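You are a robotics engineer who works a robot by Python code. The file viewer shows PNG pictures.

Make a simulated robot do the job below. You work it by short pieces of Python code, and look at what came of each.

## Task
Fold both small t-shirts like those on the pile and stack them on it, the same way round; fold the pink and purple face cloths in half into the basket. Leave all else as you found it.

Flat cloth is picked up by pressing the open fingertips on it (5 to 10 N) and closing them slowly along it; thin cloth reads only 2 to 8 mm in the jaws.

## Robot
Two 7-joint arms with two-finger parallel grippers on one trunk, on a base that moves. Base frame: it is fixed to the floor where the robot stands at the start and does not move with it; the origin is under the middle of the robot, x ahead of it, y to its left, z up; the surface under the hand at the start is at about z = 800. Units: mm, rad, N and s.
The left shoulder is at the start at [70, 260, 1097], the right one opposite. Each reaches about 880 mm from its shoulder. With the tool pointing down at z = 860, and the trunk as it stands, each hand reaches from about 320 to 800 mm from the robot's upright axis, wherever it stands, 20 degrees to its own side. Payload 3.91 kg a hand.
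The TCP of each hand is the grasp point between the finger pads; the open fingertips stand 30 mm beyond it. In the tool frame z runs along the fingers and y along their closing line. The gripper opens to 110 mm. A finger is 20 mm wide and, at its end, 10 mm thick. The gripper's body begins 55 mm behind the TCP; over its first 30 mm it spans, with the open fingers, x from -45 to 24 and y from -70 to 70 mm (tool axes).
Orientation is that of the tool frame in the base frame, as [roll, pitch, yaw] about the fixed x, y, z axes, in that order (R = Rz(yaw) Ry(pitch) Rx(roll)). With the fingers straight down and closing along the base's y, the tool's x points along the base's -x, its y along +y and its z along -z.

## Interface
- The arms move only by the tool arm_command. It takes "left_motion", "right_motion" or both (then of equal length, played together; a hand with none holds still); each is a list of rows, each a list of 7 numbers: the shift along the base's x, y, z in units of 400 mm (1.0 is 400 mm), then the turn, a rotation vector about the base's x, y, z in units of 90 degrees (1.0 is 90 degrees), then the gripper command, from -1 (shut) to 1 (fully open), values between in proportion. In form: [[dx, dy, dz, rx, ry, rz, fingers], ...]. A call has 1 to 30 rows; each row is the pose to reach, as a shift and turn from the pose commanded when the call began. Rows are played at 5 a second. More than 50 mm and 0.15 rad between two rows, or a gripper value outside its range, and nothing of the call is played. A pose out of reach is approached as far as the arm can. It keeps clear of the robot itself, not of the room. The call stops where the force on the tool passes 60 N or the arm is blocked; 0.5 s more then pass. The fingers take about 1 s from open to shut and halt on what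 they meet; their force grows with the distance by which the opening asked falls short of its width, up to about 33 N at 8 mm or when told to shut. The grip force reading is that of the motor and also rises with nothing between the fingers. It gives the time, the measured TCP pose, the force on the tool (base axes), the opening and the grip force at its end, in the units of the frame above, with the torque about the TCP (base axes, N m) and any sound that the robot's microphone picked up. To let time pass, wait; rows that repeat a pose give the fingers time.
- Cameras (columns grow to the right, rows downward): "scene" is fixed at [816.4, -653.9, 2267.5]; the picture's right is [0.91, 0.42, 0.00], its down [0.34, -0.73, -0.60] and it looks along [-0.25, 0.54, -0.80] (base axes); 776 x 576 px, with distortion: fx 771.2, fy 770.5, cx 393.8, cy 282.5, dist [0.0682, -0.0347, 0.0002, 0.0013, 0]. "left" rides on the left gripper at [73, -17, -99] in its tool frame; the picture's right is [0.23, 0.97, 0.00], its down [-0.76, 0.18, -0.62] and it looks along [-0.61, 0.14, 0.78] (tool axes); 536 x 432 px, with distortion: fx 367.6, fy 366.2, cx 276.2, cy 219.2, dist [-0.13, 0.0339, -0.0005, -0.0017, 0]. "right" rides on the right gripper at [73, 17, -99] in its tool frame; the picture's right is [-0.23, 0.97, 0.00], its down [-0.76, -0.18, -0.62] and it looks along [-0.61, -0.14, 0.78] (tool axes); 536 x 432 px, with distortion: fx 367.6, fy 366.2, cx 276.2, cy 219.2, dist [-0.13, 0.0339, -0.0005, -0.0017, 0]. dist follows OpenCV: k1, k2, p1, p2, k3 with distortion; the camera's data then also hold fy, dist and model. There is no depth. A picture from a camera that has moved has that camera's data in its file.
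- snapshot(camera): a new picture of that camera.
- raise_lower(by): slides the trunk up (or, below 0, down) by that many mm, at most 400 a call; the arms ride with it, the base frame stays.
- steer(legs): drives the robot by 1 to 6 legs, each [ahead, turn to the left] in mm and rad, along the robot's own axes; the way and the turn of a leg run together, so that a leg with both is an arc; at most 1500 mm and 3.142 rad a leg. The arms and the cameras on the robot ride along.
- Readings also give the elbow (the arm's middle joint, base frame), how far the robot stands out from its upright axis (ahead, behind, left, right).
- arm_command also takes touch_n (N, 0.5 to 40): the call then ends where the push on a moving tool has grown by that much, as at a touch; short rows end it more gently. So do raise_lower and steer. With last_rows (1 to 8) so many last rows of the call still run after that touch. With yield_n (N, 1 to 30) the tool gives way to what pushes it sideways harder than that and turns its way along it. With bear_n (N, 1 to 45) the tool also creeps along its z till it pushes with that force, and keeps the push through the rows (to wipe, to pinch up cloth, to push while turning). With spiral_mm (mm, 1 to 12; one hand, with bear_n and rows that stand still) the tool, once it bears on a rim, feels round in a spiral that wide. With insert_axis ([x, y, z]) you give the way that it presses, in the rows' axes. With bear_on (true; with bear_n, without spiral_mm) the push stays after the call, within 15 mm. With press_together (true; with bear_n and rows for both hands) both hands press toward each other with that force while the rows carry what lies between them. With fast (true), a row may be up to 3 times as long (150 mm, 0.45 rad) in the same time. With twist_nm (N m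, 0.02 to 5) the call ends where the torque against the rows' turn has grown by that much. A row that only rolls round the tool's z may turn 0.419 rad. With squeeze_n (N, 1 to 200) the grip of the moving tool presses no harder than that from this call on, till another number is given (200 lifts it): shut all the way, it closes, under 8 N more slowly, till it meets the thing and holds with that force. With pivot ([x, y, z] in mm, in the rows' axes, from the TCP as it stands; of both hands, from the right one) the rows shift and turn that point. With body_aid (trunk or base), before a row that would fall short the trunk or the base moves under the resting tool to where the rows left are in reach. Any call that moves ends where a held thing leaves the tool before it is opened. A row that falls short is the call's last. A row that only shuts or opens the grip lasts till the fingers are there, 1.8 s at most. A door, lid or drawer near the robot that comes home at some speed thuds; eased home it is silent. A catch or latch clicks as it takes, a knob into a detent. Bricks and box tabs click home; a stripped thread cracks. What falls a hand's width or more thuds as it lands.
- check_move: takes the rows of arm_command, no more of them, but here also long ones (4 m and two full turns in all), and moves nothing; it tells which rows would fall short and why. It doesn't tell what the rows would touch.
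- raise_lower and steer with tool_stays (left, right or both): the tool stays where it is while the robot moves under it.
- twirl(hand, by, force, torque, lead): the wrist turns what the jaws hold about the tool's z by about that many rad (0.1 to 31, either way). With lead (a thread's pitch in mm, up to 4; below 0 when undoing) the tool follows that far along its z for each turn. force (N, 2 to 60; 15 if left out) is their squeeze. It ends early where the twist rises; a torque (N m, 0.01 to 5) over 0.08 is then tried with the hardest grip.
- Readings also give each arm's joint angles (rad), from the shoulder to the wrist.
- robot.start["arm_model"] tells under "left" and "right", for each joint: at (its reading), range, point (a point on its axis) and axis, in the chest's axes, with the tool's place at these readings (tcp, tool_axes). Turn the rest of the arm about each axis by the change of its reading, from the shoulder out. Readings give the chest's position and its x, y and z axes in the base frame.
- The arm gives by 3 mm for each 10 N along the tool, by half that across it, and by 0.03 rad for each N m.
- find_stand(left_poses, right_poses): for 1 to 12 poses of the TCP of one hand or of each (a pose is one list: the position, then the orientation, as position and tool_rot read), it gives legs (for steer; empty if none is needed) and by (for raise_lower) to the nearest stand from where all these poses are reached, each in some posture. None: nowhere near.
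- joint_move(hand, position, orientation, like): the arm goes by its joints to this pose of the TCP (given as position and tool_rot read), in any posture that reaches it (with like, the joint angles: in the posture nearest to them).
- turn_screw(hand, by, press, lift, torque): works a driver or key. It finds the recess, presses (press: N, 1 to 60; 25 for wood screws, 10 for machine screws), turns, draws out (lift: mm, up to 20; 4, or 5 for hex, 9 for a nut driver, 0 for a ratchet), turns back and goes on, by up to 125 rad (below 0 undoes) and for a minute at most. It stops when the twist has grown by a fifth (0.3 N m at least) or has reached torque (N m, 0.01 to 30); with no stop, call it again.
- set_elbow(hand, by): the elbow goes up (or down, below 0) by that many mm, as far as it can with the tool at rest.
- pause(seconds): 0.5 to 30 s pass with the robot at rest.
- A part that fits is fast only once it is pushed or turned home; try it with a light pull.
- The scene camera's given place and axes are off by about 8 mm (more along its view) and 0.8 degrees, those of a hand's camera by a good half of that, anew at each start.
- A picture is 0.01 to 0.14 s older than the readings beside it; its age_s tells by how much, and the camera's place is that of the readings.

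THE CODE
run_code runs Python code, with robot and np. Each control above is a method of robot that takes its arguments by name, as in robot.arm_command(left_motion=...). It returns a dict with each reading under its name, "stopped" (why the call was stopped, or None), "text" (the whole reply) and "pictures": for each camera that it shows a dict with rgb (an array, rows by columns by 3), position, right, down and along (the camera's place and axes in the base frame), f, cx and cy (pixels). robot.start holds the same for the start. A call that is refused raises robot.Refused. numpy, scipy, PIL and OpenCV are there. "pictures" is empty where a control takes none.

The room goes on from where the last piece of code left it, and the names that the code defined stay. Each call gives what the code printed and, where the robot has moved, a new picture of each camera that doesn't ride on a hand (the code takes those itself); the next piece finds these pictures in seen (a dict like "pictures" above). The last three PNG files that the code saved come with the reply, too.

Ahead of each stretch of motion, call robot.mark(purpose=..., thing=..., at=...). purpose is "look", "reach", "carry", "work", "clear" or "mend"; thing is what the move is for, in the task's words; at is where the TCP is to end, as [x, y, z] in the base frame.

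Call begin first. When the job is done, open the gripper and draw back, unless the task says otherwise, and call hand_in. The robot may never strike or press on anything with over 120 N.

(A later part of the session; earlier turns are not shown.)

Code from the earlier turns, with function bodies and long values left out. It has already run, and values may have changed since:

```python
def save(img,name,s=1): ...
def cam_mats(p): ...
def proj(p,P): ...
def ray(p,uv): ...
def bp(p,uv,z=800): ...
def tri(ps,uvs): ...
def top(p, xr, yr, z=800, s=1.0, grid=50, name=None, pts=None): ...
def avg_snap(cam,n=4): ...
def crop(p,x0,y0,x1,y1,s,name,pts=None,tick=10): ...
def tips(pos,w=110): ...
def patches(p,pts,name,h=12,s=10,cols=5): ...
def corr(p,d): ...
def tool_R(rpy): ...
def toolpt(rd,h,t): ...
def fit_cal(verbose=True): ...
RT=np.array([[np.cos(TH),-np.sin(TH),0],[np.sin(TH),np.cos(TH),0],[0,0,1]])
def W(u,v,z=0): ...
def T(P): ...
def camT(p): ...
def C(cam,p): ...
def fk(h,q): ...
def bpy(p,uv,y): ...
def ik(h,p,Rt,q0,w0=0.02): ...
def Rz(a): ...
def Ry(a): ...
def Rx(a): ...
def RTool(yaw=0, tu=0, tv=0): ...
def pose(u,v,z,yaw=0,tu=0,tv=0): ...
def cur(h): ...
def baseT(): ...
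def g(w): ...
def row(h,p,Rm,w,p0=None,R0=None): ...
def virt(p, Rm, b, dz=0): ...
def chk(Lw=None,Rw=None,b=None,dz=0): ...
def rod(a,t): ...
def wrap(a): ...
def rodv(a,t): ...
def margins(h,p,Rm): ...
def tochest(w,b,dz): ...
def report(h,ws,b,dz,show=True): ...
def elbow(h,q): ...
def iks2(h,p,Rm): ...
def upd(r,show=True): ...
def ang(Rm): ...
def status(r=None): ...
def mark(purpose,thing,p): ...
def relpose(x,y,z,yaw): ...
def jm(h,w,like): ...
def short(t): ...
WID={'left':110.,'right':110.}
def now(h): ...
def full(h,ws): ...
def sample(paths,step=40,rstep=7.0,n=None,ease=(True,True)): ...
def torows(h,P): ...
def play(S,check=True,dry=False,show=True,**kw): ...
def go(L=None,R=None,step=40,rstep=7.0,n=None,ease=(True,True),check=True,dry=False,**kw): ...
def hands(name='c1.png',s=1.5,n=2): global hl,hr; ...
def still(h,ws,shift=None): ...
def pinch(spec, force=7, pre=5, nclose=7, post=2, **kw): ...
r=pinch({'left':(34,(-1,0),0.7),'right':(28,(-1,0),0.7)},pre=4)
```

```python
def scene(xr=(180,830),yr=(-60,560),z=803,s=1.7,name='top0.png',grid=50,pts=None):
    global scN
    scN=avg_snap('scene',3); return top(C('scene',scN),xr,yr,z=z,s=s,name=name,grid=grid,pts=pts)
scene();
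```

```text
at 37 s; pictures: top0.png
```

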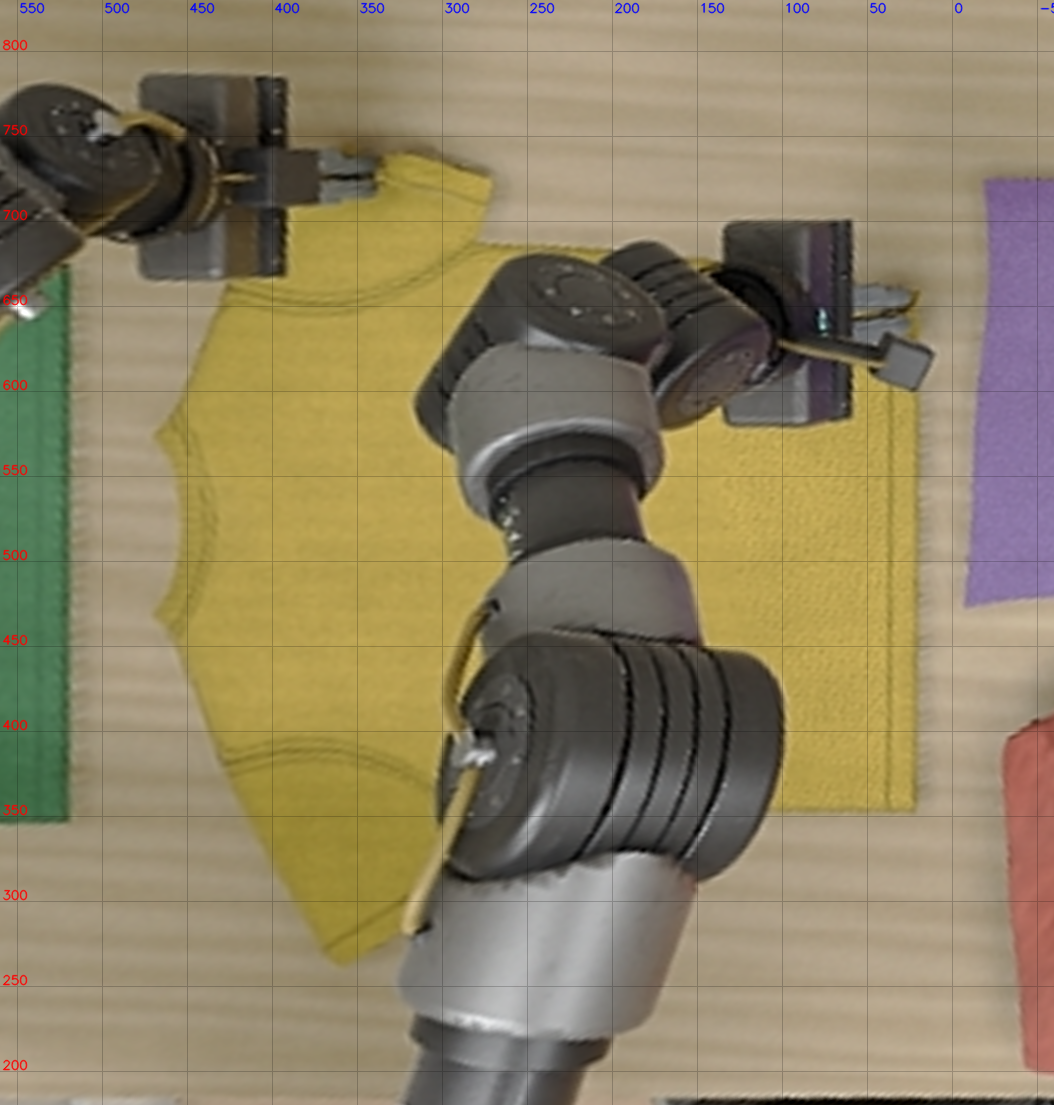

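```python
def tcp(tip,yaw,tu,tv,w):
    Rm=RTool(yaw,tu,tv); p=np.array(tip,float)-30*Rm[:,2]
    return np.r_[p,yaw,tu,tv,w]
def tipof(h):
    p,Rm=cur(h); return p+30*Rm[:,2]
def arc(h,end,H,tilt=(0,0),n=14,yaw_end=None,lift0=0.0):
    a=now(h); t0=tipof(h); end=np.array(end,float); out=[]
    w=np.ones(n); w[0]=.5;w[1]=.85;w[-1]=.45;w[-2]=.8
    for s in np.cumsum(w)/w.sum():
        f=(1-np.cos(np.pi*s))/2; f=0.75*f+0.25*s
        p=t0+(end-t0)*f; p[2]+=H*np.sin(np.pi*s)
        y=a[3] if yaw_end is None else a[3]+(yaw_end-a[3])*s
        out.append(tcp(p,y,a[4]+(tilt[0]-a[4])*s,a[5]+(tilt[1]-a[5])*s,0))
    return np.array(out)
SL=arc('left',(500,347,816),72,(35,0),16); SR=arc('right',(580,34,815),20,(35,0),16)
mark('work','yellow t-shirt',SL[-1])
r=play({'left':SL,'right':SR})
hands(); scene();
```

```text
t 40.5 base [ 75.6 305.1  -4.8] chest z 1272.0
left [481.4 346.9 837. ] [-90.2  34.9   0.1] F [ 0.6 -0.2  0. ] w 2.9 gf 32.6 q [ 1.45 -0.29 -2.44  2.04 -1.43 -0.84  2.66]
right [561.8  33.8 836.6] [90.  34.8  0.1] F [0.2 0.3 0.7] w 4.0 gf 24.0 q [ 1.39  0.62 -2.17  1.98 -0.58 -0.94  0.94]
at 45 s; pictures: scene, c1.png, top0.png
```

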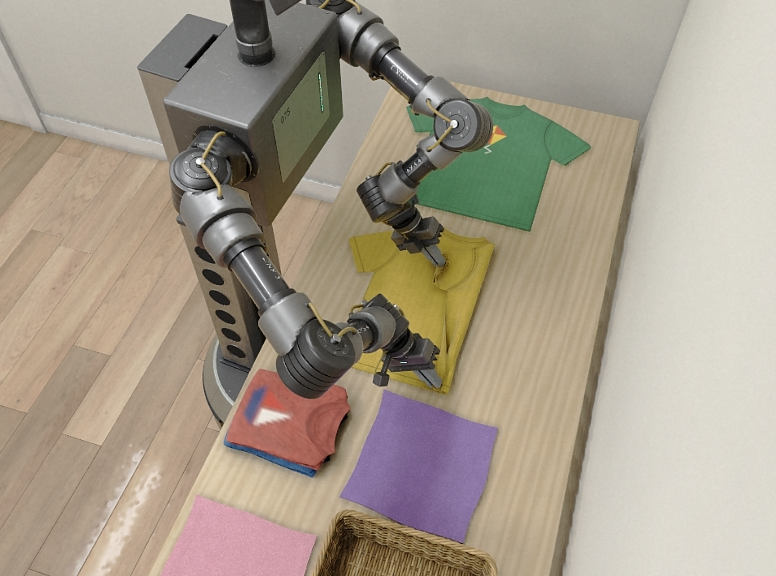

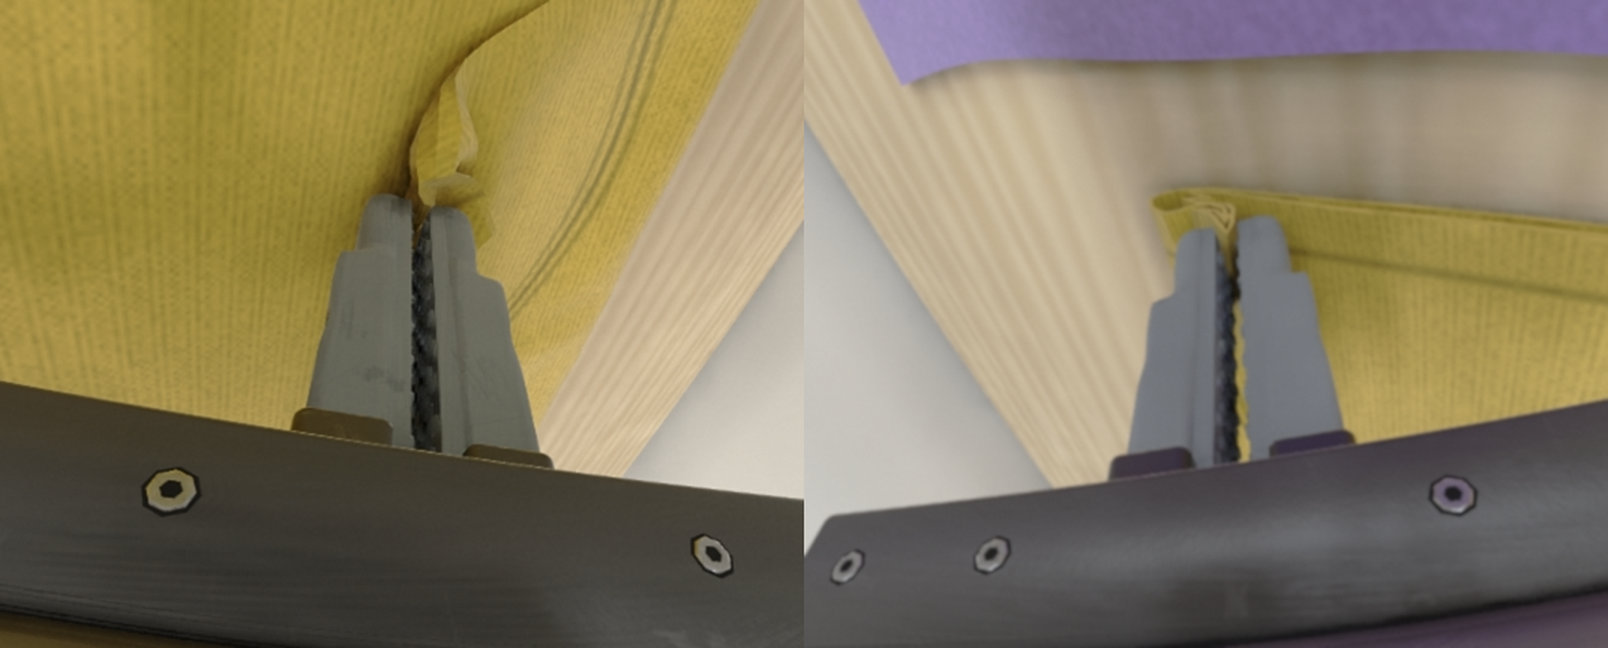

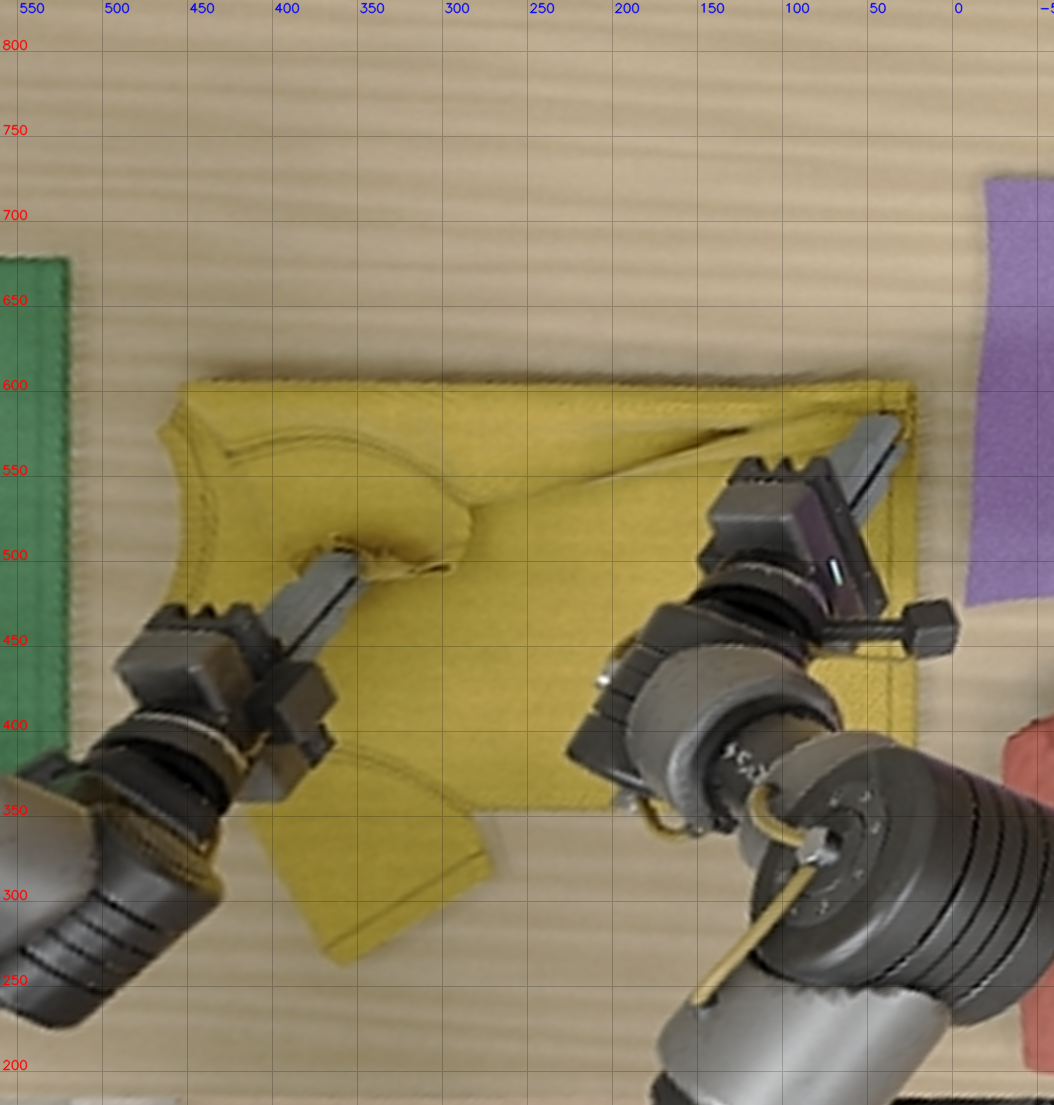

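```python
def release_path(h,d,w1=16,sweep=45,zt=None,tilt_end=0.35):
    a=now(h);t=tipof(h);d=np.array([*d,0.]);zt=t[2]+2 if zt is None else zt
    out=[]
    for s,k,w in((0.0,1,w1*0.6),(0.05,0.9,w1),(0.25,0.72,w1),(0.6,0.52,w1),(1.0,tilt_end,w1)):
        p=t+d*sweep*s;p[2]=t[2]+(zt-t[2])*min(1,0.5+s*5)
        out.append(tcp(p,a[3],a[4]*k,a[5]*k,w))
    return np.array(out)
def chain(first,nxt,**kw):
    # rows 'first' followed by a smooth path through the waypoints 'nxt'
    paths={}
    for h in first:
        P=[first[h][-1]]+[np.array(w,float) for w in nxt[h]]; paths[h]=np.array(P)
    S=sample(paths,ease=(False,True),**kw)
    return {h:np.vstack([first[h],S[h]]) for h in first}
F={'left':release_path('left',(-1,0),zt=815),'right':release_path('right',(-1,0),zt=814)}
S=chain(F,{'left':[(390,348,868,-90,3,0,30),(315,348,858,-90,0,0,34),(299,348,838,-90,0,0,34)],'right':[(470,34,866,90,3,0,28),(395,34,858,90,0,0,28),(378,34,838,90,0,0,28)]},step=35)
mark('reach','yellow t-shirt',S['left'][-1])
print(chk([(299,348,828,-90),(420,348,900,-90,-17),(561,348,838,-90,-35)],[(378,34,828,90),(420,34,860,90,-17),(480,34,838,90,-35)]))
r=play(S)
hands(); scene();
```

```text
every row is in reach
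t 49.5 base [ 75.6 305.1  -4.8] chest z 1273.3
left [298.6 348.5 837.7] [-89.8   0.2  -0.1] F [-0.1 -0.3 -0.2] w 32.8 gf 0.1 q [ 1.38 -0.23 -2.26  2.29 -1.18 -0.56  2.56]
right [378.3  34.1 837.2] [90.1  0.   0. ] F [ 0.1 -0.1  0.1] w 28.1 gf 0.0 q [ 1.42  0.57 -2.19  2.26 -1.07 -0.53  1.5 ]
at 49 s; pictures: scene, c1.png, top0.png
```

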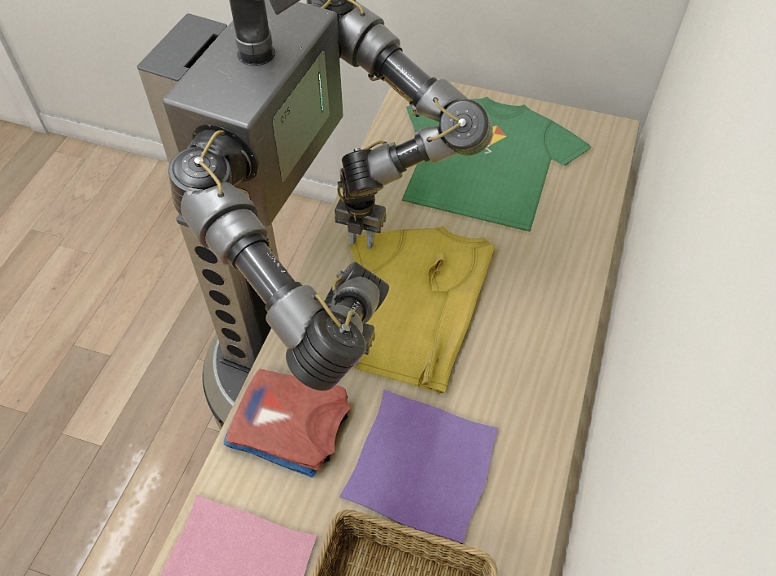

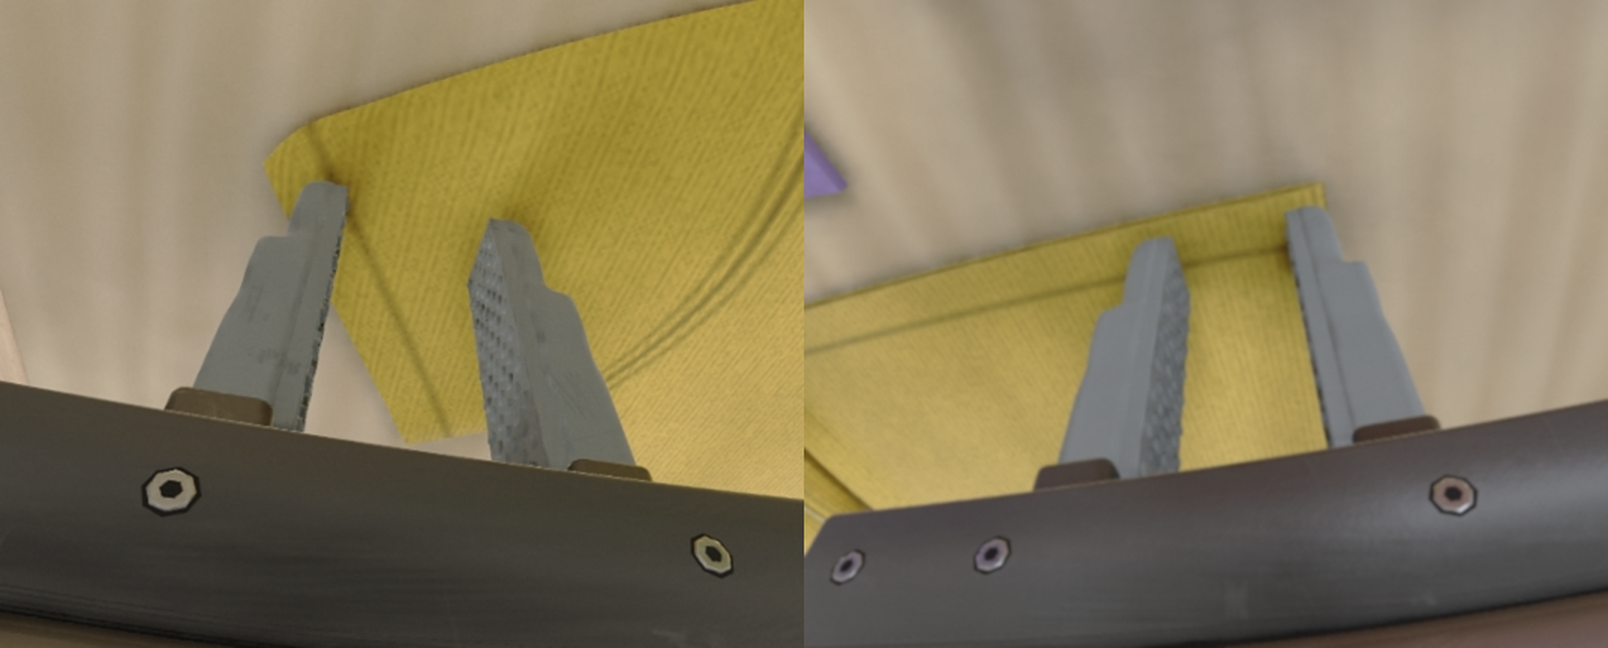

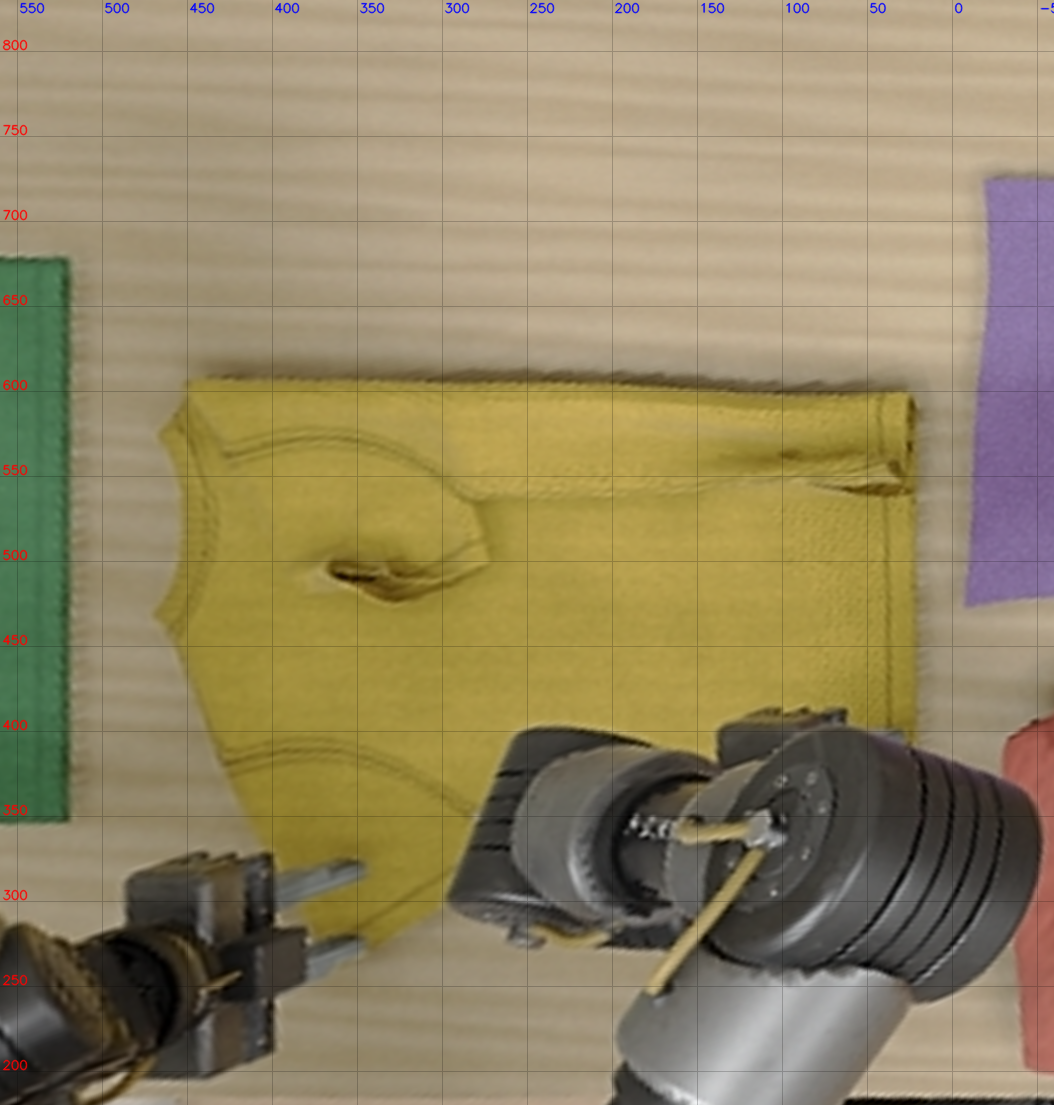

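```python
scN=avg_snap('scene',8)
crop(scN,395,215,515,405,6,'c1.png');
```

```text
at 49 s; pictures: c1.png
```

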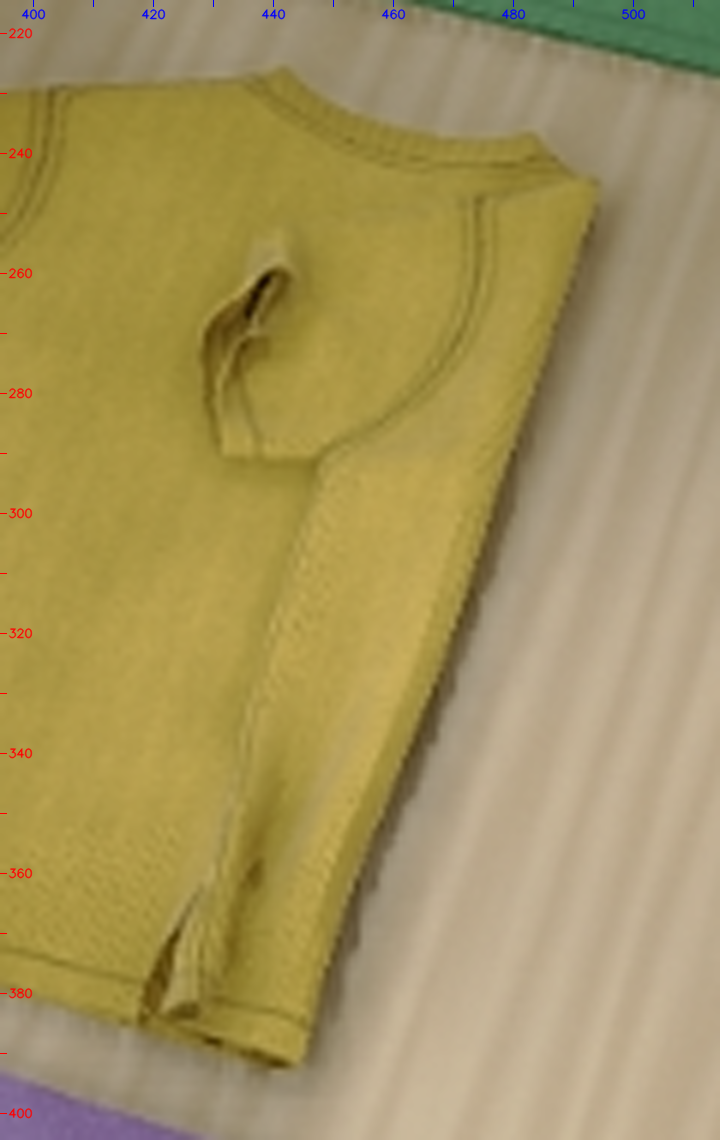

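```python
mark('mend','yellow t-shirt',(520,348,840))
r=go(L=[(330,348,872,-90,0,0,20),(495,348,876,-90,0,0,3),(521,348,841,-90,0,0,3)],R=[(405,34,870,90,0,0,20),(555,36,874,90,0,0,3),(581,36,843,90,0,0,3)],step=42)
hands()
```

```text
t 51.7 base [ 75.6 305.1  -4.8] chest z 1271.4
left [521.7 347.7 840.5] [-89.8  -0.4   0.2] F [0.  0.1 0.1] w 3.2 gf 0.1 q [ 1.53  0.11 -2.17  1.76 -0.98 -0.13  1.7 ]
right [581.3  36.1 843.3] [90.2 -0.2 -0. ] F [-0.2  0.1 -0.1] w 2.5 gf 0.1 q [ 1.52  0.42 -2.12  1.57 -1.   -0.04  1.06]
at 52 s; pictures: scene, c1.png
```

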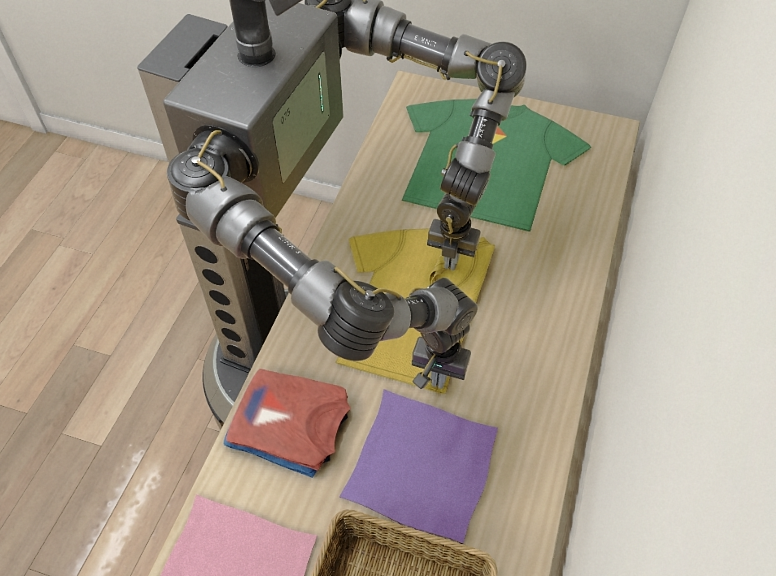

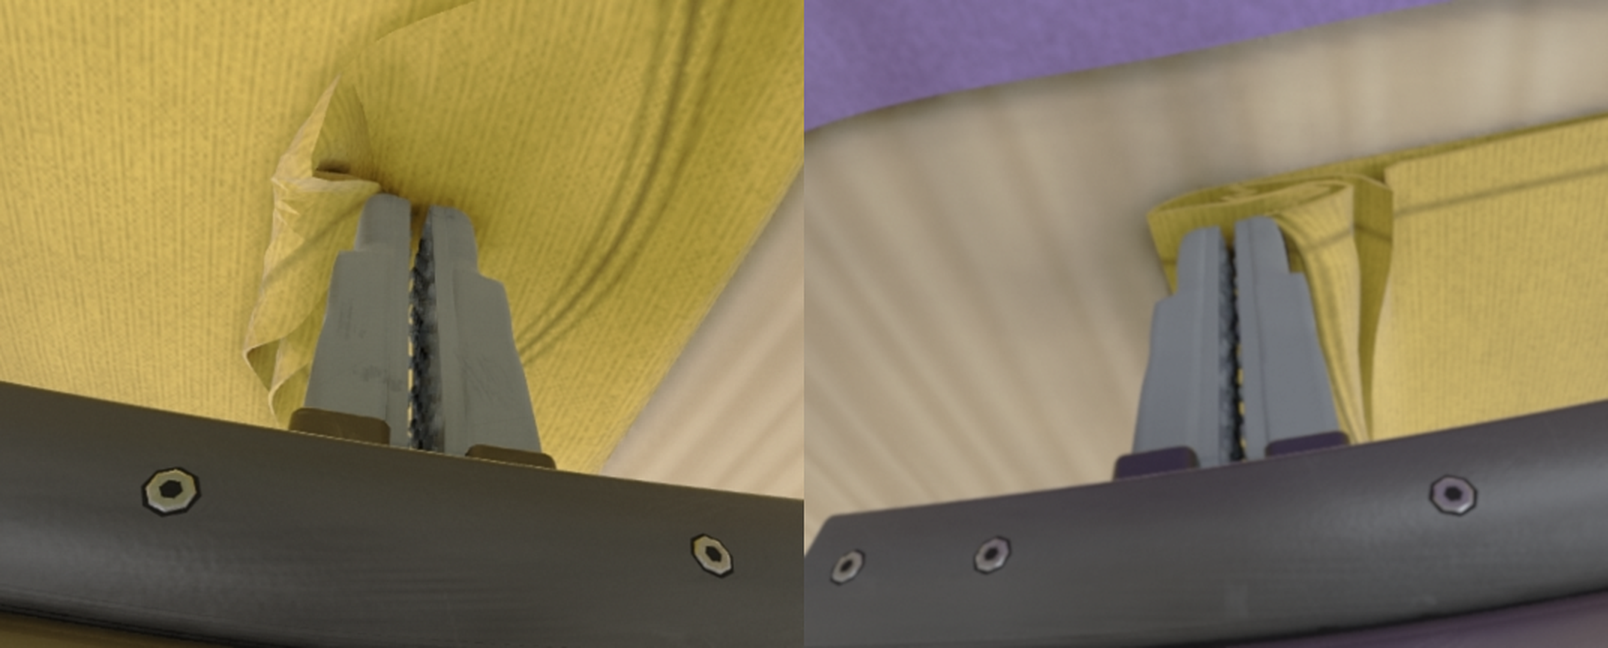

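```python
def spread(spec,force=3,pre=4,nopen=9,post=1):
    # spec[h]=(first shift (u,v), direction of the moving finger (u,v), final opening, share)
    args={}
    for h,(s0,d,w1,k) in spec.items():
        w0=WID[h]; ws=[w0]*pre+list(np.linspace(w0,w1,nopen+1)[1:])+[w1]*post
        wl=ws[1:]+[w1]
        sh=[np.r_[np.array(s0)+np.array(d)*k*(w-w0)/2,0] for w in wl]
        args[h+'_motion']=still(h,ws,sh)
    r=robot.arm_command(**args,bear_n=force)
    for h in spec: WID[h]=spec[h][2]
    upd(r); return r
mark('mend','yellow t-shirt',(495,348,835))
r=spread({'left':((11,0),(-1,0),72,1),'right':((9,0),(-1,0),58,1)},force=2.5,pre=5,nopen=10)
hands()
```

```text
t 55.3 base [ 75.6 305.1  -4.8] chest z 1271.4
left [498.2 348.5 835.2] [-89.8  -0.3   0.2] F [0.8 0.5 3.3] w 72.0 gf 0.0 q [ 1.51  0.1  -2.16  1.82 -1.   -0.2   1.76]
right [563.2  36.  835.7] [90.1 -0.3 -0. ] F [ 0.6 -0.1  2.3] w 58.0 gf 0.1 q [ 1.5   0.45 -2.11  1.63 -1.   -0.09  1.08]
at 55 s; pictures: scene, c1.png
```

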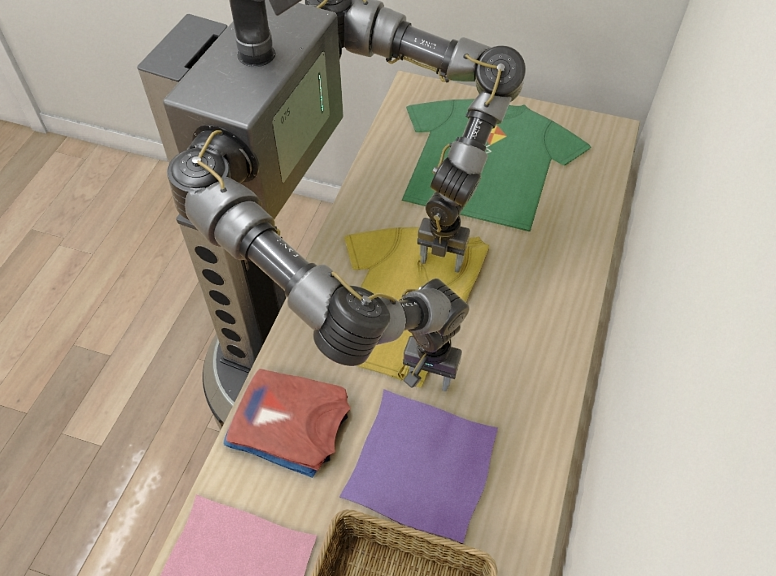

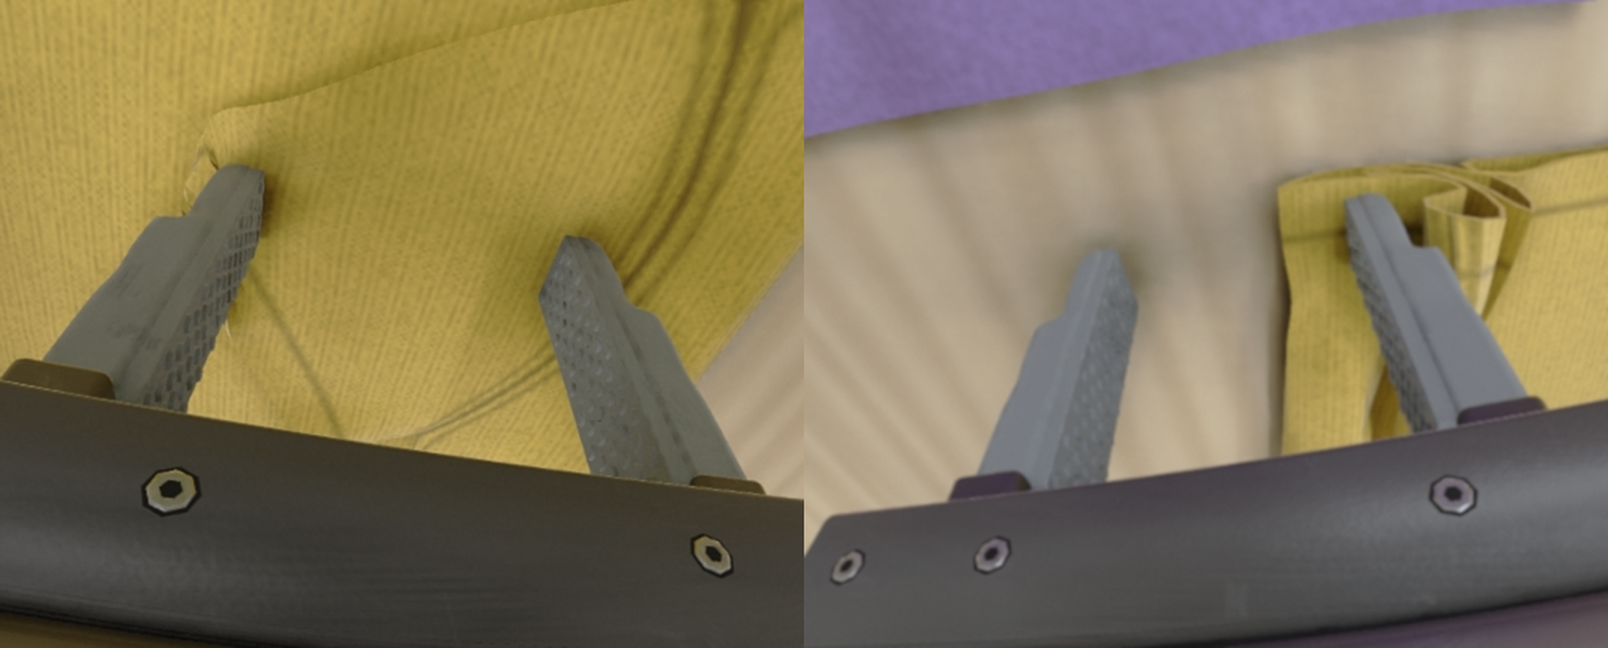

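```python
scene();
top(C('right',hr),(380,700),(-40,260),z=805,s=3,name='top1.png',grid=20);
top(C('left',hl),(380,700),(150,450),z=805,s=3,name='top2.png',grid=20);
```

```text
at 55 s; pictures: top0.png, top1.png, top2.png
```

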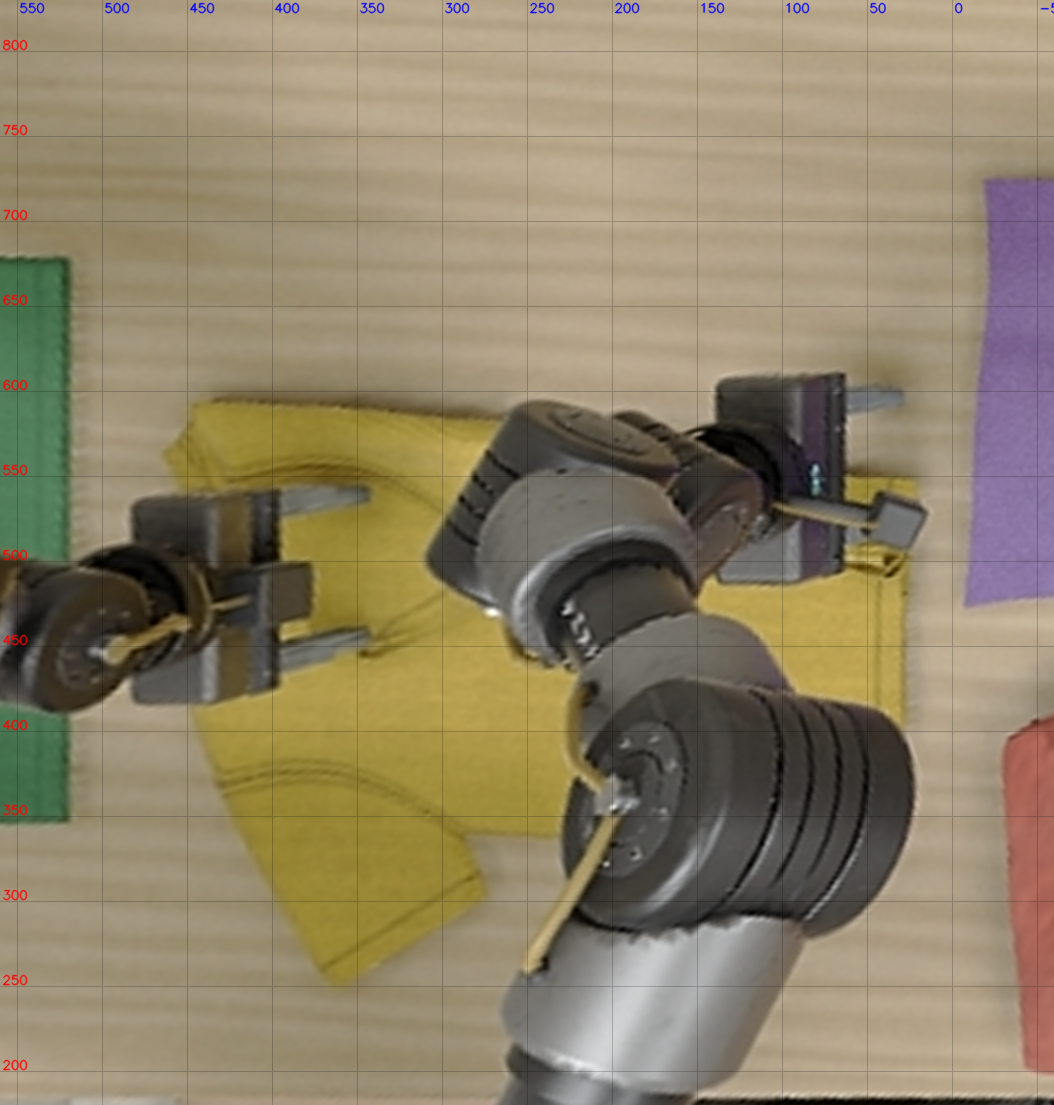

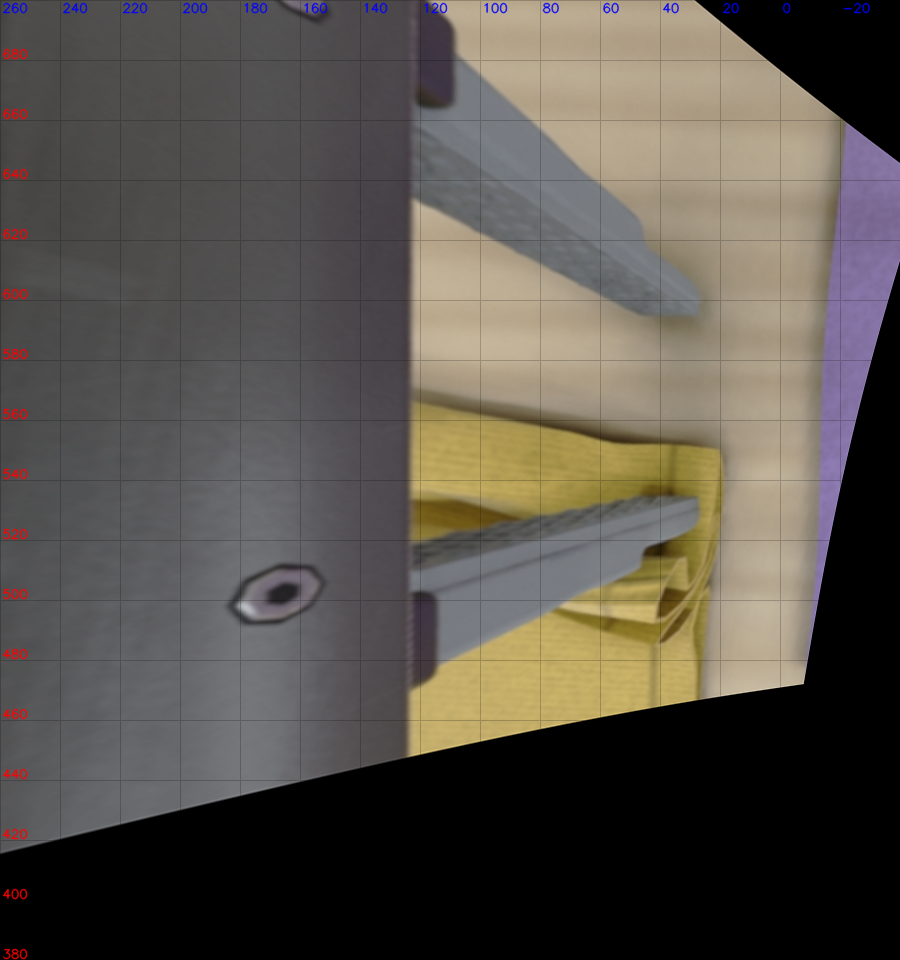

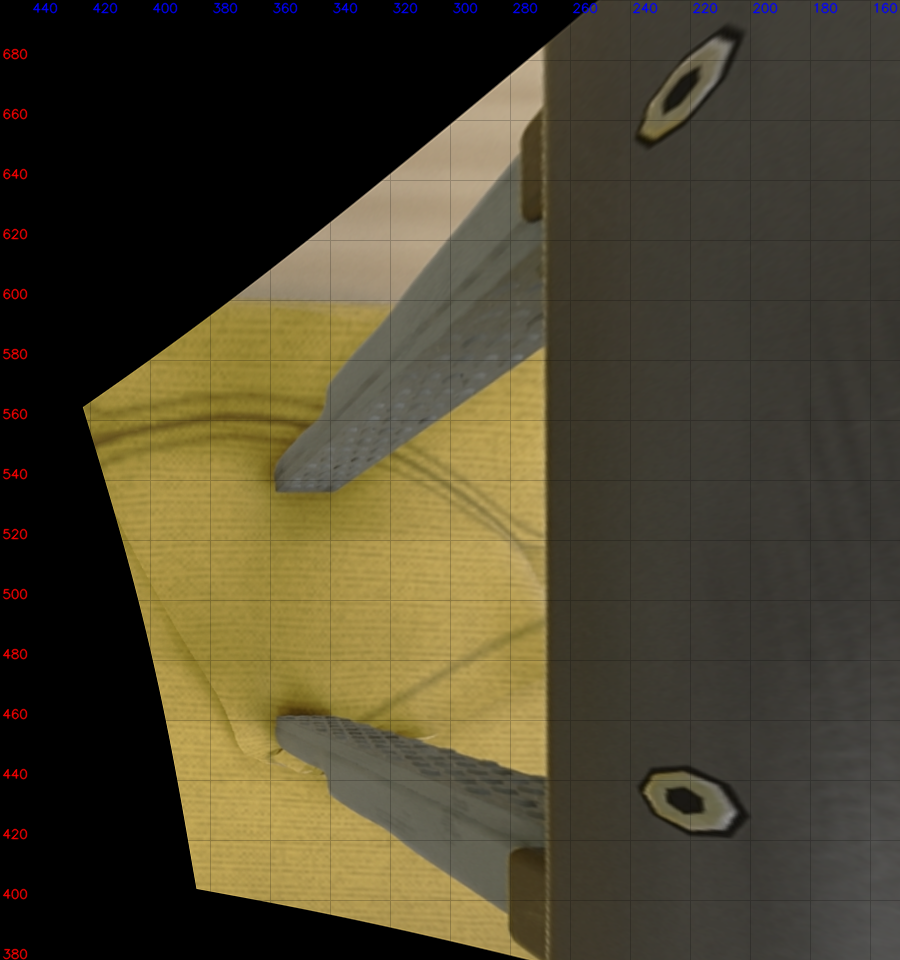

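```python
mark('mend','yellow t-shirt',(613,36,835))
f=[0.08,0.25,0.45,0.65,0.85,0.96,1.0]
r=upd(robot.arm_command(left_motion=still('left',[72]*7,[(12*x,0,0) for x in f]),right_motion=still('right',[58]*7,[(50*x,0,0) for x in f]),bear_n=3))
mark('reach','yellow t-shirt',(310,348,870))
r=go(L=[(508,348,868,-90,0,0,72),(420,348,885,-90,0,0,50),(310,348,872,-90,0,0,34)],R=[(612,36,868,90,0,0,58),(510,20,890,90,0,0,45),(385,20,872,90,0,0,28)],step=42)
hands(); scene();
```

```text
t 57.0 base [ 75.6 305.1  -4.8] chest z 1271.4
left [508.5 348.3 835.2] [-89.9  -0.4   0.2] F [-1.2  0.2  3. ] w 72.0 gf 0.2 q [ 1.51  0.11 -2.16  1.78 -1.   -0.17  1.73]
right [611.9  35.9 835.4] [90.1 -0.5 -0. ] F [-1.1  0.   2.6] w 58.0 gf 0.4 q [ 1.49  0.37 -2.11  1.4  -1.01  0.03  0.96]
t 59.5 base [ 75.6 305.1  -4.8] chest z 1272.6
left [312.  347.9 871.7] [-89.7  -0.   -0.3] F [0.1 0.4 0. ] w 35.3 gf 0.0 q [ 1.47 -0.2  -2.17  2.36 -1.2  -0.48  2.59]
right [385.4  20.2 870.7] [89.7  0.3 -0.1] F [-0.1  0.   0. ] w 27.0 gf 0.0 q [ 1.5   0.63 -2.16  2.33 -1.13 -0.46  1.53]
at 60 s; pictures: scene, c1.png, top0.png
```

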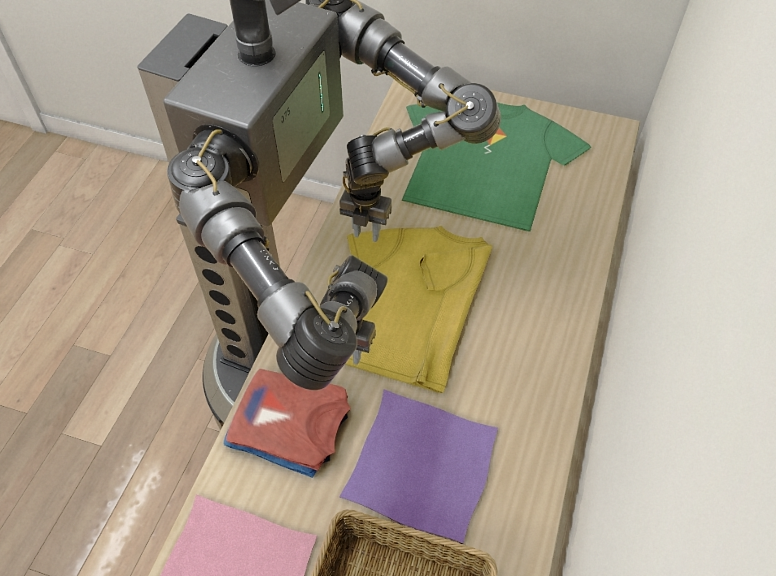

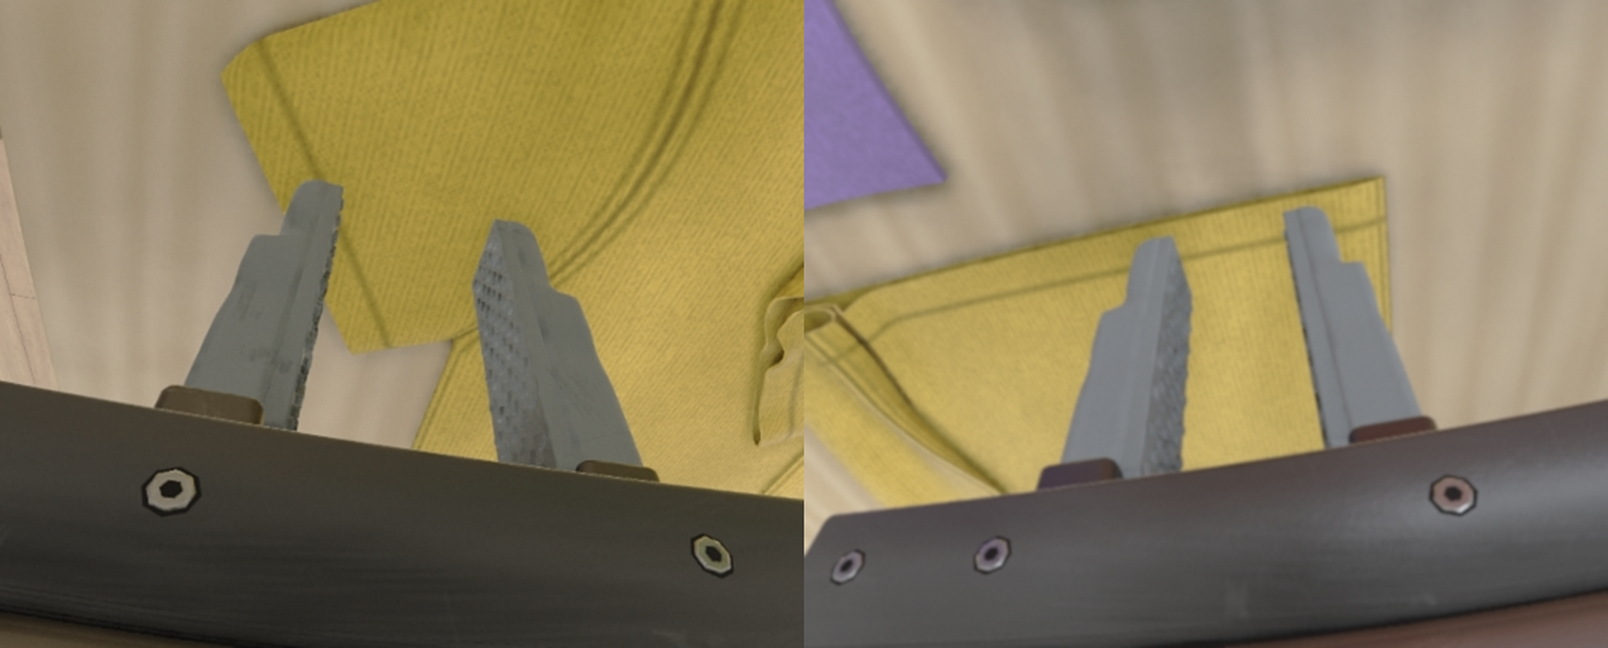

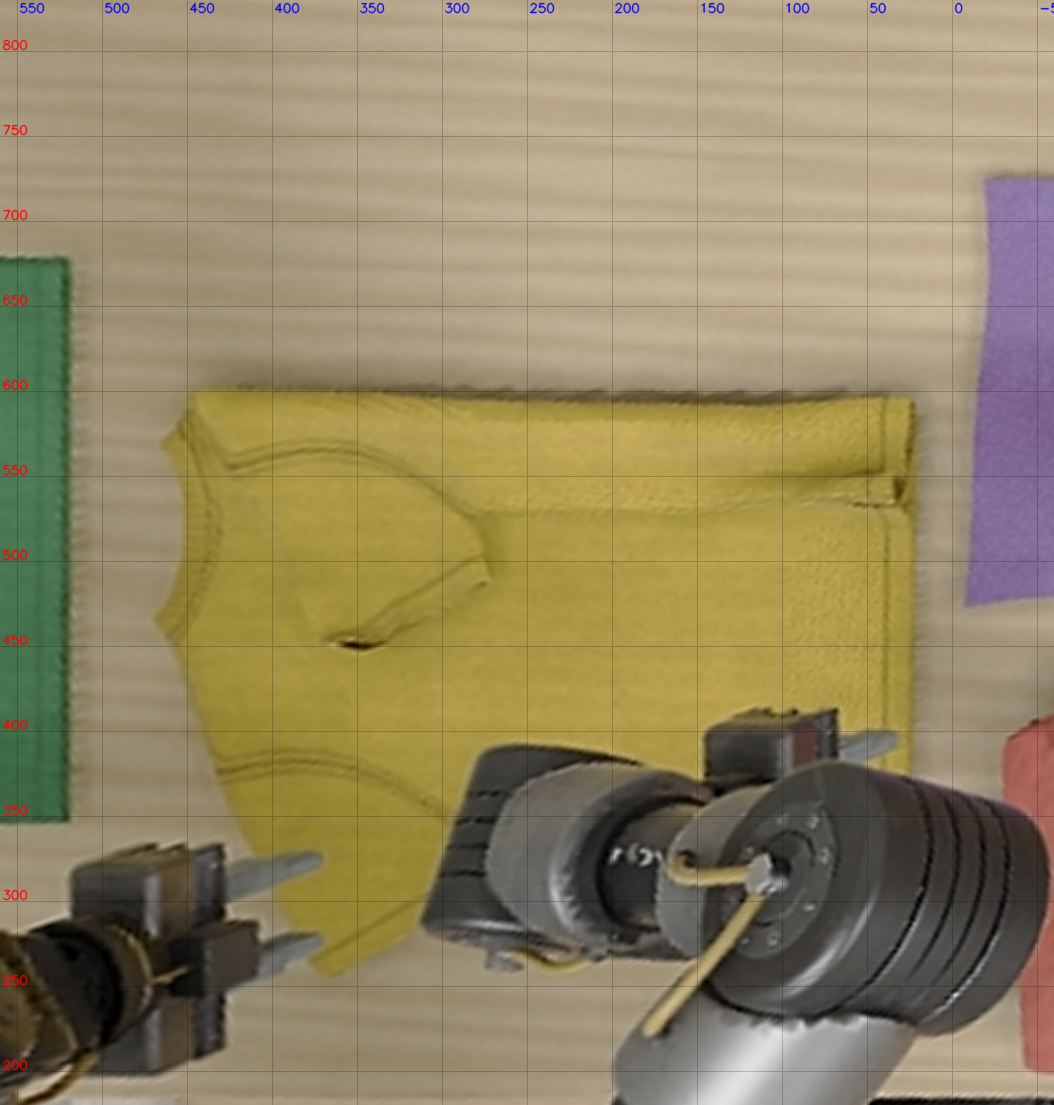

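```python
def pt(cam,p,uv,z=803,s=1.5,off=0):
    return bp(C(cam,p),[((uv[0]-off+0.5)/s-0.5,(uv[1]+0.5)/s-0.5)],z)[0].round(1)
def pl_(u,v,z=803): return pt('left',hl,(u,v),z)
def pr_(u,v,z=803): return pt('right',hr,(u,v),z,off=804)
print('sleeve tip',pl_(221,76),pl_(252,42),'cuff low',pl_(352,353),'armpit',pl_(455,338))
print('hem corner',pr_(1384,177),pr_(1392,335),pr_(900,280))
```

```text
sleeve tip [253.9 364.9 803. ] [261.8 375.7 803. ] cuff low [306.8 271.3 803. ] armpit [343.4 287.8 803. ]
hem corner [338.8  25.3 803. ] [339.9  91.4 803. ] [513.4  22.6 803. ]
at 60 s; pictures: none, as the robot has not moved
```

```python
mark('reach','yellow t-shirt',(279,361,836))
r=go(L=[(284,360,852,-90,0,0,24),(279,361,836,-90,0,0,24)],R=[(360,36,852,90,0,0,22),(356,38,836,90,0,0,22)],step=25)
mark('work','yellow t-shirt',(288,361,832))
r=pinch({'left':(24,(1,0),1.0),'right':(22,(1,0),1.0)},pre=5,nclose=5,post=2)
hands()
```

```text
t 61.6 base [ 75.6 305.1  -4.8] chest z 1272.6
left [278.3 360.2 835.6] [-90.2   0.3   0.4] F [0.1 0.3 0. ] w 24.1 gf 0.1 q [ 1.34 -0.28 -2.29  2.34 -1.24 -0.6   2.68]
right [356.4  37.1 835.8] [90.2  0.2  0.3] F [-0.3  0.   0.2] w 12.6 gf 0.0 q [ 1.38  0.57 -2.18  2.32 -1.11 -0.6   1.57]
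t 69.2 base [ 75.6 305.1  -4.8] chest z 1272.6
left [287.2 361.2 832.4] [-90.4  -0.    0. ] F [-1.1 -0.5  5.7] w 0.0 gf 25.4 q [ 1.34 -0.22 -2.28  2.32 -1.22 -0.6   2.59]
right [364.4  38.3 832.6] [90.2 -0.1 -0.1] F [-1.9 -0.7  7.4] w 0.4 gf 0.7 q [ 1.38  0.56 -2.17  2.28 -1.11 -0.56  1.54]
at 69 s; pictures: scene, c1.png
```

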